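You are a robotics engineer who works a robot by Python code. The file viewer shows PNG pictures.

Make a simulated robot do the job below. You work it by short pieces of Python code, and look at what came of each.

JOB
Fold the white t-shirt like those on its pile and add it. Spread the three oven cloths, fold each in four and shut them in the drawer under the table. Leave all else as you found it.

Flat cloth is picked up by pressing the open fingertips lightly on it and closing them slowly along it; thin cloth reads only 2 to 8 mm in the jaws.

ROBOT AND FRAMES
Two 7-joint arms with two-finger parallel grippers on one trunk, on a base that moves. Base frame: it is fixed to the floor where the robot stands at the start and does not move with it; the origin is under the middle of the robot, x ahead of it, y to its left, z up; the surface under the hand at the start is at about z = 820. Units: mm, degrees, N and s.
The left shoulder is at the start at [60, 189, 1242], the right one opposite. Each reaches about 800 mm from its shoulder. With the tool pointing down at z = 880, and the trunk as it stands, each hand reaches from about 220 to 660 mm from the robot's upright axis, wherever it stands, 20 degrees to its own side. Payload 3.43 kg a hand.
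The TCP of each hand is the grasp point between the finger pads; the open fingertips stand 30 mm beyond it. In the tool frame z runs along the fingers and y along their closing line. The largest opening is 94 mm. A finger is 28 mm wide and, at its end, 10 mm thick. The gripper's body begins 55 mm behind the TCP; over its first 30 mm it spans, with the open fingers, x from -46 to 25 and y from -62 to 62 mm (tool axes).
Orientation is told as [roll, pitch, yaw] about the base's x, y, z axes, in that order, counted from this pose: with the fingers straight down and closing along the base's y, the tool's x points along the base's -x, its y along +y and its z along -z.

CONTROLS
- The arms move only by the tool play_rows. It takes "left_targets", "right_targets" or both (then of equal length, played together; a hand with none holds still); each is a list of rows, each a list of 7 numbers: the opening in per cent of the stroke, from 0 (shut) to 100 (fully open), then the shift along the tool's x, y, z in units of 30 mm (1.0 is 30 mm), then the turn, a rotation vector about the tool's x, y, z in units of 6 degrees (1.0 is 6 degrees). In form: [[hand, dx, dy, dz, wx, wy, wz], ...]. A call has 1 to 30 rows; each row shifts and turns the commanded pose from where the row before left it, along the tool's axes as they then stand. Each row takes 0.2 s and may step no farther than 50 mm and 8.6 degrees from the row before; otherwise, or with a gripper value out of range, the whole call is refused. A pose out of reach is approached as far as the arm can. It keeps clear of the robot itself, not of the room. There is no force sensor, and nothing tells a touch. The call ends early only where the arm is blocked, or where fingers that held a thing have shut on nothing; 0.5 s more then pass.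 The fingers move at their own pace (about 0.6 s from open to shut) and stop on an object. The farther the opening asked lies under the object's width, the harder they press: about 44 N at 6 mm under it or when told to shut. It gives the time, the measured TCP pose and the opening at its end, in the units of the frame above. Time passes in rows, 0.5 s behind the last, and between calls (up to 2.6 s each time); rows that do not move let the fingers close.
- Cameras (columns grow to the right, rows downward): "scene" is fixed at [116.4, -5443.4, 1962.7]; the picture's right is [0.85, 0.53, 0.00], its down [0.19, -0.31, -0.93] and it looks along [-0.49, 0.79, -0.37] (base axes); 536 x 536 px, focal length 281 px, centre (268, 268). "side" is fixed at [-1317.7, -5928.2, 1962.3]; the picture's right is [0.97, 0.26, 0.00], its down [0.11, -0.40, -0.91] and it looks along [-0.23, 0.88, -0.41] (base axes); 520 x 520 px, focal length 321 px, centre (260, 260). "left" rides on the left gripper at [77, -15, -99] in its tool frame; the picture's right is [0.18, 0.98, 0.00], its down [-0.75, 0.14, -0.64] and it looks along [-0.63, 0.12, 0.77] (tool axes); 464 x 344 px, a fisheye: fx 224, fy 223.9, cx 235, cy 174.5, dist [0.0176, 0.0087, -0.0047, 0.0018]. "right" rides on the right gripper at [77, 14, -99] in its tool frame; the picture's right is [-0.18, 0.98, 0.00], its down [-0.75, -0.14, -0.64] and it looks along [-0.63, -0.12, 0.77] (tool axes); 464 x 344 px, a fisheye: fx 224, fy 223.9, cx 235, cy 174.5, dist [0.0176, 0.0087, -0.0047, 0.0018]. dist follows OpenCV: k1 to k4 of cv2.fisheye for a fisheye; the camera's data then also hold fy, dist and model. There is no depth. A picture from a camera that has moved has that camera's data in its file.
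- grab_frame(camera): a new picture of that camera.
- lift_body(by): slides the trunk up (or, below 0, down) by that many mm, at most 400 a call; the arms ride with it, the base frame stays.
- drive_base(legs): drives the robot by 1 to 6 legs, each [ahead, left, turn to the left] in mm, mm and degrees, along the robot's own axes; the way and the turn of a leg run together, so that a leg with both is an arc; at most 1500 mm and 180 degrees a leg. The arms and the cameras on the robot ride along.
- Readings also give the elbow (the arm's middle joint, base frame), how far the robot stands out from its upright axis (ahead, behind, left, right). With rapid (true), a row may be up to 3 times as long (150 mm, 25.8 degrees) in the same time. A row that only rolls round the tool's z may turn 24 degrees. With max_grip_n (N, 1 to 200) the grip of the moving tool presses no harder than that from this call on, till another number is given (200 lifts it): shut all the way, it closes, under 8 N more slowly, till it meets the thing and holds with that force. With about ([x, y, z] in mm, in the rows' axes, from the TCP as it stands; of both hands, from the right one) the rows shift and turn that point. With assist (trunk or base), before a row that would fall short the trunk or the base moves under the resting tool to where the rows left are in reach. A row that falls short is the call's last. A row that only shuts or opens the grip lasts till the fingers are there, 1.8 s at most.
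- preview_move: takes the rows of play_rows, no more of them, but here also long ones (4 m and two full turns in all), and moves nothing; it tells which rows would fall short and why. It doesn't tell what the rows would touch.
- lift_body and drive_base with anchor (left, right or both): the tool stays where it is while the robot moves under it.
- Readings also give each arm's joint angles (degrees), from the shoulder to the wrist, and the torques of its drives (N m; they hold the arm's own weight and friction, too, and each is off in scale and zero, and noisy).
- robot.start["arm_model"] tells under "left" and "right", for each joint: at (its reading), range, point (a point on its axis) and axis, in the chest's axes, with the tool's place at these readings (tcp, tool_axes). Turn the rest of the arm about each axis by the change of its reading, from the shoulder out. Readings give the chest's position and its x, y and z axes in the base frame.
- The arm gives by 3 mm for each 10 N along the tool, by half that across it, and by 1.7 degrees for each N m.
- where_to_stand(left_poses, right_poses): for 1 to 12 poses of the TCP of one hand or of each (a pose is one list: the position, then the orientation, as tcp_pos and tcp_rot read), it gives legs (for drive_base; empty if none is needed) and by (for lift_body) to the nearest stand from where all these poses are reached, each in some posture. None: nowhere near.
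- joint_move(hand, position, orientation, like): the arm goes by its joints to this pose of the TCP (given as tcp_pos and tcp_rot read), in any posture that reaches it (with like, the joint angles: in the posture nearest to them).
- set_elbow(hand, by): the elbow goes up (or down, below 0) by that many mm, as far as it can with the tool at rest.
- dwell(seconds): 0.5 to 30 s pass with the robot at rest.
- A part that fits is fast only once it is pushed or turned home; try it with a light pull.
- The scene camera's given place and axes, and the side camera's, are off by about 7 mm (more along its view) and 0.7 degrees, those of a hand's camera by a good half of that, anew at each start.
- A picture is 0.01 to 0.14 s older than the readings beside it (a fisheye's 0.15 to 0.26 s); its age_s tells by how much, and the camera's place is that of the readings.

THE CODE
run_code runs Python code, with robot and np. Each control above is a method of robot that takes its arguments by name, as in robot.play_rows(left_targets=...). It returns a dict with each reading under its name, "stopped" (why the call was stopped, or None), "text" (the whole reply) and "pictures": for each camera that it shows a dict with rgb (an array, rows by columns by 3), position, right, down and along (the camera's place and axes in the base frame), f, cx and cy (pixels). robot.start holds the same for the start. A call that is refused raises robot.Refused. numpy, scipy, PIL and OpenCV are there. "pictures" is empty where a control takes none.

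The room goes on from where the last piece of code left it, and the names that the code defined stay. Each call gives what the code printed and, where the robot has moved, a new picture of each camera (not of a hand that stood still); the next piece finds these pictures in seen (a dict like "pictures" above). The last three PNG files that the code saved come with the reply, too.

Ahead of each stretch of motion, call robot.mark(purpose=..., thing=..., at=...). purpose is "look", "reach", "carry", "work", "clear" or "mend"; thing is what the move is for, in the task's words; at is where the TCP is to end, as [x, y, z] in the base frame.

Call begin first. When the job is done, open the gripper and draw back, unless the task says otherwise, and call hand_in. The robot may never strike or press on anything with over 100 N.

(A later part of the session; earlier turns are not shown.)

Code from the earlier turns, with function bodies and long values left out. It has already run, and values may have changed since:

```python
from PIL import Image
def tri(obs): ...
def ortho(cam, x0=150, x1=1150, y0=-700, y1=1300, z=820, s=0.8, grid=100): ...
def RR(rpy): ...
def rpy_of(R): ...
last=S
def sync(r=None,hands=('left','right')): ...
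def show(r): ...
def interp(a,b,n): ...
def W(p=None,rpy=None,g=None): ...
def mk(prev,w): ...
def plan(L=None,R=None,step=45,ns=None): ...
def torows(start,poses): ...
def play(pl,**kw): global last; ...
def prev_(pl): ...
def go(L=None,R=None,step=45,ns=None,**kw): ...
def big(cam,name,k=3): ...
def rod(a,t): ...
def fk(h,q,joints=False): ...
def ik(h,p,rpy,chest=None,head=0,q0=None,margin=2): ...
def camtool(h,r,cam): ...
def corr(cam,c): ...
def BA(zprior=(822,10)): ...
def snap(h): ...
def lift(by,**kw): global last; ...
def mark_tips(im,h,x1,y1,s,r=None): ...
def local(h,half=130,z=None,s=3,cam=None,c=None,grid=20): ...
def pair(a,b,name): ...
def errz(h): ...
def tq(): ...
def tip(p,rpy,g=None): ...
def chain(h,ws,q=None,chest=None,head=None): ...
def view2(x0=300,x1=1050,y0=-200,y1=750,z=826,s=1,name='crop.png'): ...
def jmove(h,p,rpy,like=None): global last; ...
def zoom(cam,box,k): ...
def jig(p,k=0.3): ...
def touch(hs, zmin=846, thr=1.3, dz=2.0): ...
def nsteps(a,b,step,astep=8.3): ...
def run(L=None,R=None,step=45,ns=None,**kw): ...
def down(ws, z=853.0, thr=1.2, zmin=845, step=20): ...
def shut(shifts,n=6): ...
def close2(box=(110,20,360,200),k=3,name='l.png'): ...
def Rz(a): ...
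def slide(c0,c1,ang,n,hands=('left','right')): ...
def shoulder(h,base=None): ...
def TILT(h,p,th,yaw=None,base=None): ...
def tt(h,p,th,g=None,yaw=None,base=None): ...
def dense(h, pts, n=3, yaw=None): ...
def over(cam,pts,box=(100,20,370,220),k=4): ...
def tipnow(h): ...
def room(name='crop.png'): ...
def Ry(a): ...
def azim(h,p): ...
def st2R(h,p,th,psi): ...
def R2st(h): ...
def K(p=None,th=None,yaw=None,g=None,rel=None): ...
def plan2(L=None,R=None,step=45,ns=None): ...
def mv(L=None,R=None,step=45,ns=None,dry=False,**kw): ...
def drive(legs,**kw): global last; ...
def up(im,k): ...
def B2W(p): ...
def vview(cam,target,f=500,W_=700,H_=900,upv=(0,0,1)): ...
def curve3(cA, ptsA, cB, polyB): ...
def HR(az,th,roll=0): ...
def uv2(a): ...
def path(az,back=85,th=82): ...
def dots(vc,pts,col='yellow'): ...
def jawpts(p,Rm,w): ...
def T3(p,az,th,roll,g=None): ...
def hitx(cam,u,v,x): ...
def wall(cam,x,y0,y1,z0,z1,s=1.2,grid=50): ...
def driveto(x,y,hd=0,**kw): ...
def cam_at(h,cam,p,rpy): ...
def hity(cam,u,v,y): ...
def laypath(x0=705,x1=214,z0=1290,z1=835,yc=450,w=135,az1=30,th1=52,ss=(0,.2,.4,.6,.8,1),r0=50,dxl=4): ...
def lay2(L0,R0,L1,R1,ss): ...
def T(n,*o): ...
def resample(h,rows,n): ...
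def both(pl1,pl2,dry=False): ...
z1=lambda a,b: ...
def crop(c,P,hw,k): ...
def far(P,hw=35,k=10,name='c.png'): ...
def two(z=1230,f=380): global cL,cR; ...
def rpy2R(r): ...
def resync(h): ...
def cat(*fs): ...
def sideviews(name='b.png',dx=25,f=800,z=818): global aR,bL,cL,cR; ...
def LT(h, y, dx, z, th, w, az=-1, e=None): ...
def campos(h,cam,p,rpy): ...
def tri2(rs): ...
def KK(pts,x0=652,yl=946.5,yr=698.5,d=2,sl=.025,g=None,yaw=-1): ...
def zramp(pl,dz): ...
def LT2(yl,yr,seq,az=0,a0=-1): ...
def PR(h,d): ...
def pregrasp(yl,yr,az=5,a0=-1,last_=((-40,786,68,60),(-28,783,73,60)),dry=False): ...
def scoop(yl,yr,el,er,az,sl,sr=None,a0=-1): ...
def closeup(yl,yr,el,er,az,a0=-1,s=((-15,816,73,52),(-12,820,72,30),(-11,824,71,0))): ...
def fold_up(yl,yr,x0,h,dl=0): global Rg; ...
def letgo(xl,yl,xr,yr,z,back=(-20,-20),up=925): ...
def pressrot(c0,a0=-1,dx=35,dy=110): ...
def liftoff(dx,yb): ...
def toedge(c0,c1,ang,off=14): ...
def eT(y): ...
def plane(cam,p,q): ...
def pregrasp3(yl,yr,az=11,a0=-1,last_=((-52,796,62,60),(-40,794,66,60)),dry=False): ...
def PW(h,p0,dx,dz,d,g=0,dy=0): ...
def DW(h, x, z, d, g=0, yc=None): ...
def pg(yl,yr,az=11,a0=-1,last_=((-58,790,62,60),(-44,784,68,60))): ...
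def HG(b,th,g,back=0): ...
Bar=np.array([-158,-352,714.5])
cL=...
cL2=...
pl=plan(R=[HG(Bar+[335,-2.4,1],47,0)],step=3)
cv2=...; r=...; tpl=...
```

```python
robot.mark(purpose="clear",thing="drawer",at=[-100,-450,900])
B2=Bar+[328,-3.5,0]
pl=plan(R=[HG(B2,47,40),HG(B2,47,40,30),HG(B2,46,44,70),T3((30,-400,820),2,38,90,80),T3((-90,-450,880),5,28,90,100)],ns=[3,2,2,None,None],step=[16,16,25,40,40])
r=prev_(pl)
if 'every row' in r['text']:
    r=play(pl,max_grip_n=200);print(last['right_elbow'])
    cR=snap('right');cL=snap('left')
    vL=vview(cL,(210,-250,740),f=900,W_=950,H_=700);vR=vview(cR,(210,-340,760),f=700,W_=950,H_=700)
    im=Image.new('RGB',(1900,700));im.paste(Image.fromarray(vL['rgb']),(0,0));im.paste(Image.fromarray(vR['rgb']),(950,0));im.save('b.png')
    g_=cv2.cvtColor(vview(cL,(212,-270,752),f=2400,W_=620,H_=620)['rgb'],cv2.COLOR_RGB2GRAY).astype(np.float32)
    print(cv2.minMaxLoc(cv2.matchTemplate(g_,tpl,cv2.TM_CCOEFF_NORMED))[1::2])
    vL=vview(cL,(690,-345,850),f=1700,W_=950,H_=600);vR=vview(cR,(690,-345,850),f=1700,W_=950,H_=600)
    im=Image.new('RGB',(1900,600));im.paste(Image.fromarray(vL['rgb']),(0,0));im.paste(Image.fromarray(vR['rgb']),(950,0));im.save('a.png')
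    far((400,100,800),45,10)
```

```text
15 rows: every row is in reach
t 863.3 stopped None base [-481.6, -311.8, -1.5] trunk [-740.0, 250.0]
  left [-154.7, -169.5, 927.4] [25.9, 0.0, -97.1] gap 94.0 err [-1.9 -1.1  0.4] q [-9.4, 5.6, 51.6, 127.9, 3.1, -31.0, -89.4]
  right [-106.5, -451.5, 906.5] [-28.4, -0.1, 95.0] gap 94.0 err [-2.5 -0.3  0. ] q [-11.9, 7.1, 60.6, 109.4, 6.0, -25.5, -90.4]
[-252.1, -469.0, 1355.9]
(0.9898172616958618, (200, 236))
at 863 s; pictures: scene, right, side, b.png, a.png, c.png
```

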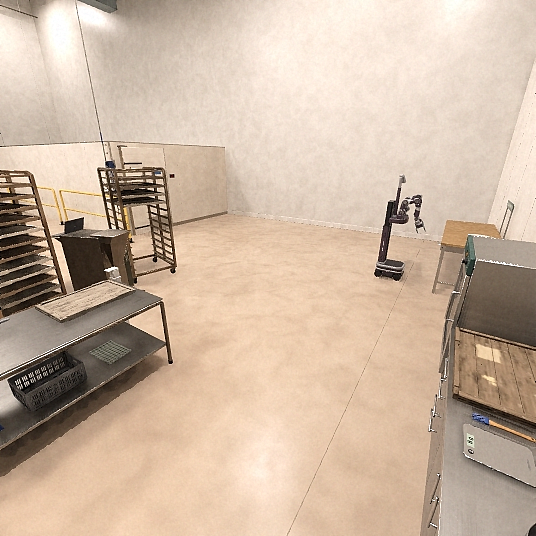

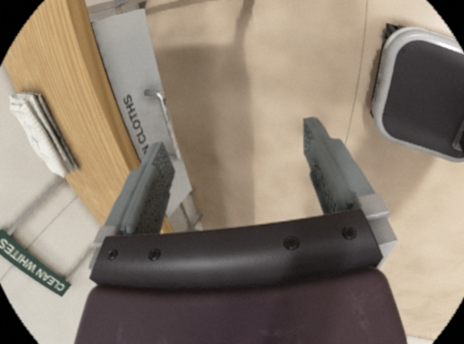

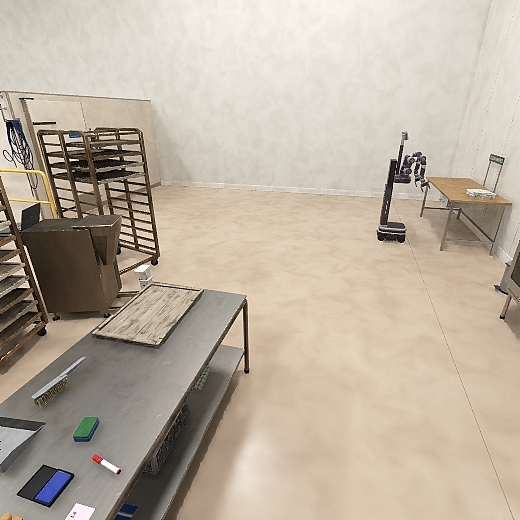

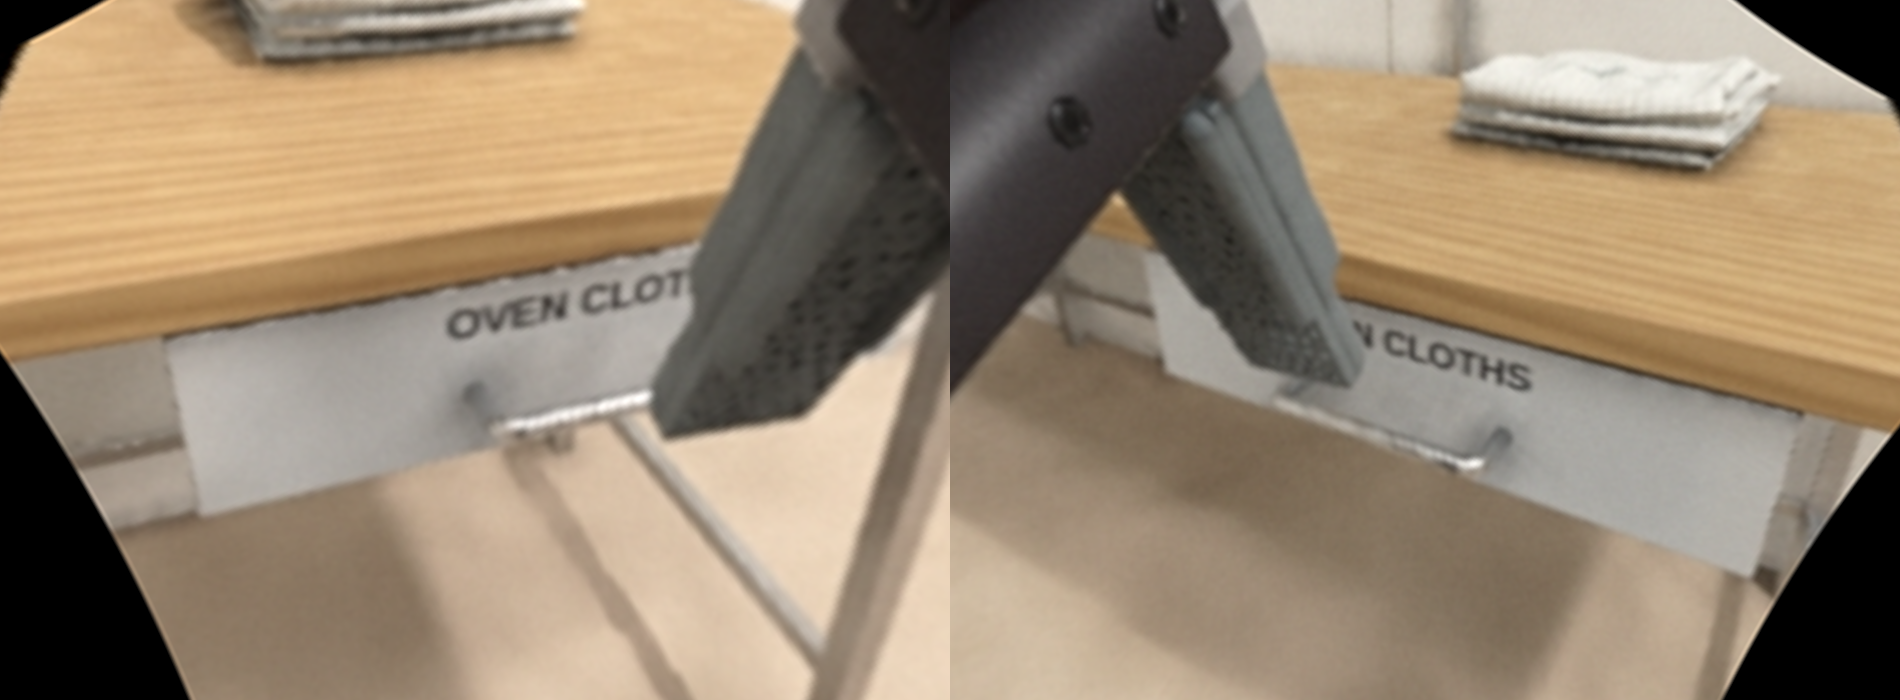

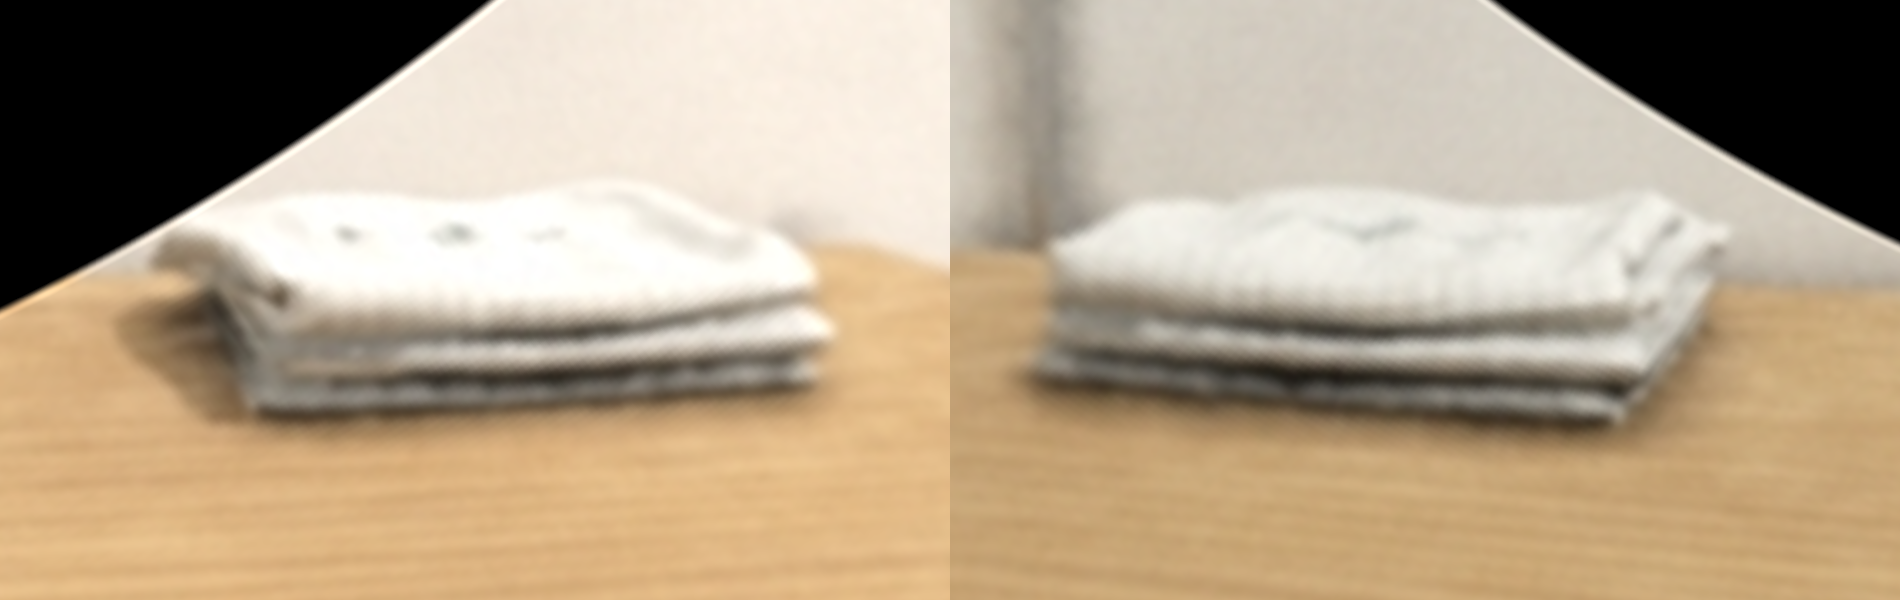

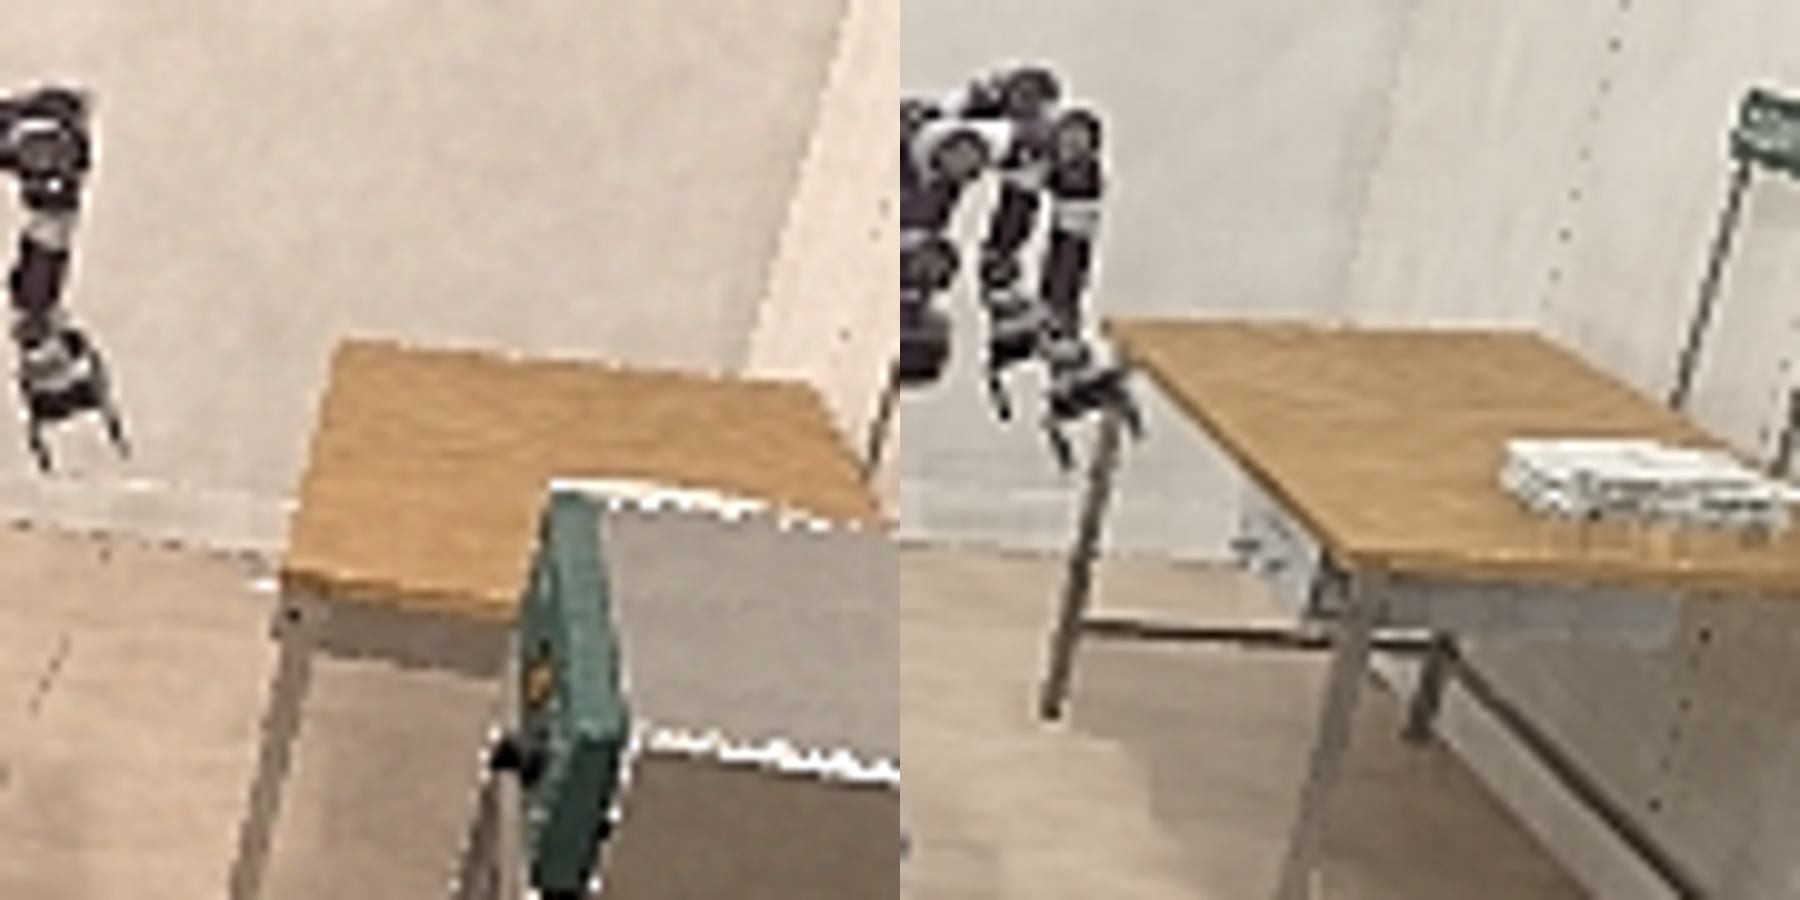

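Request:
hand_in()

```text
Handed in.
```

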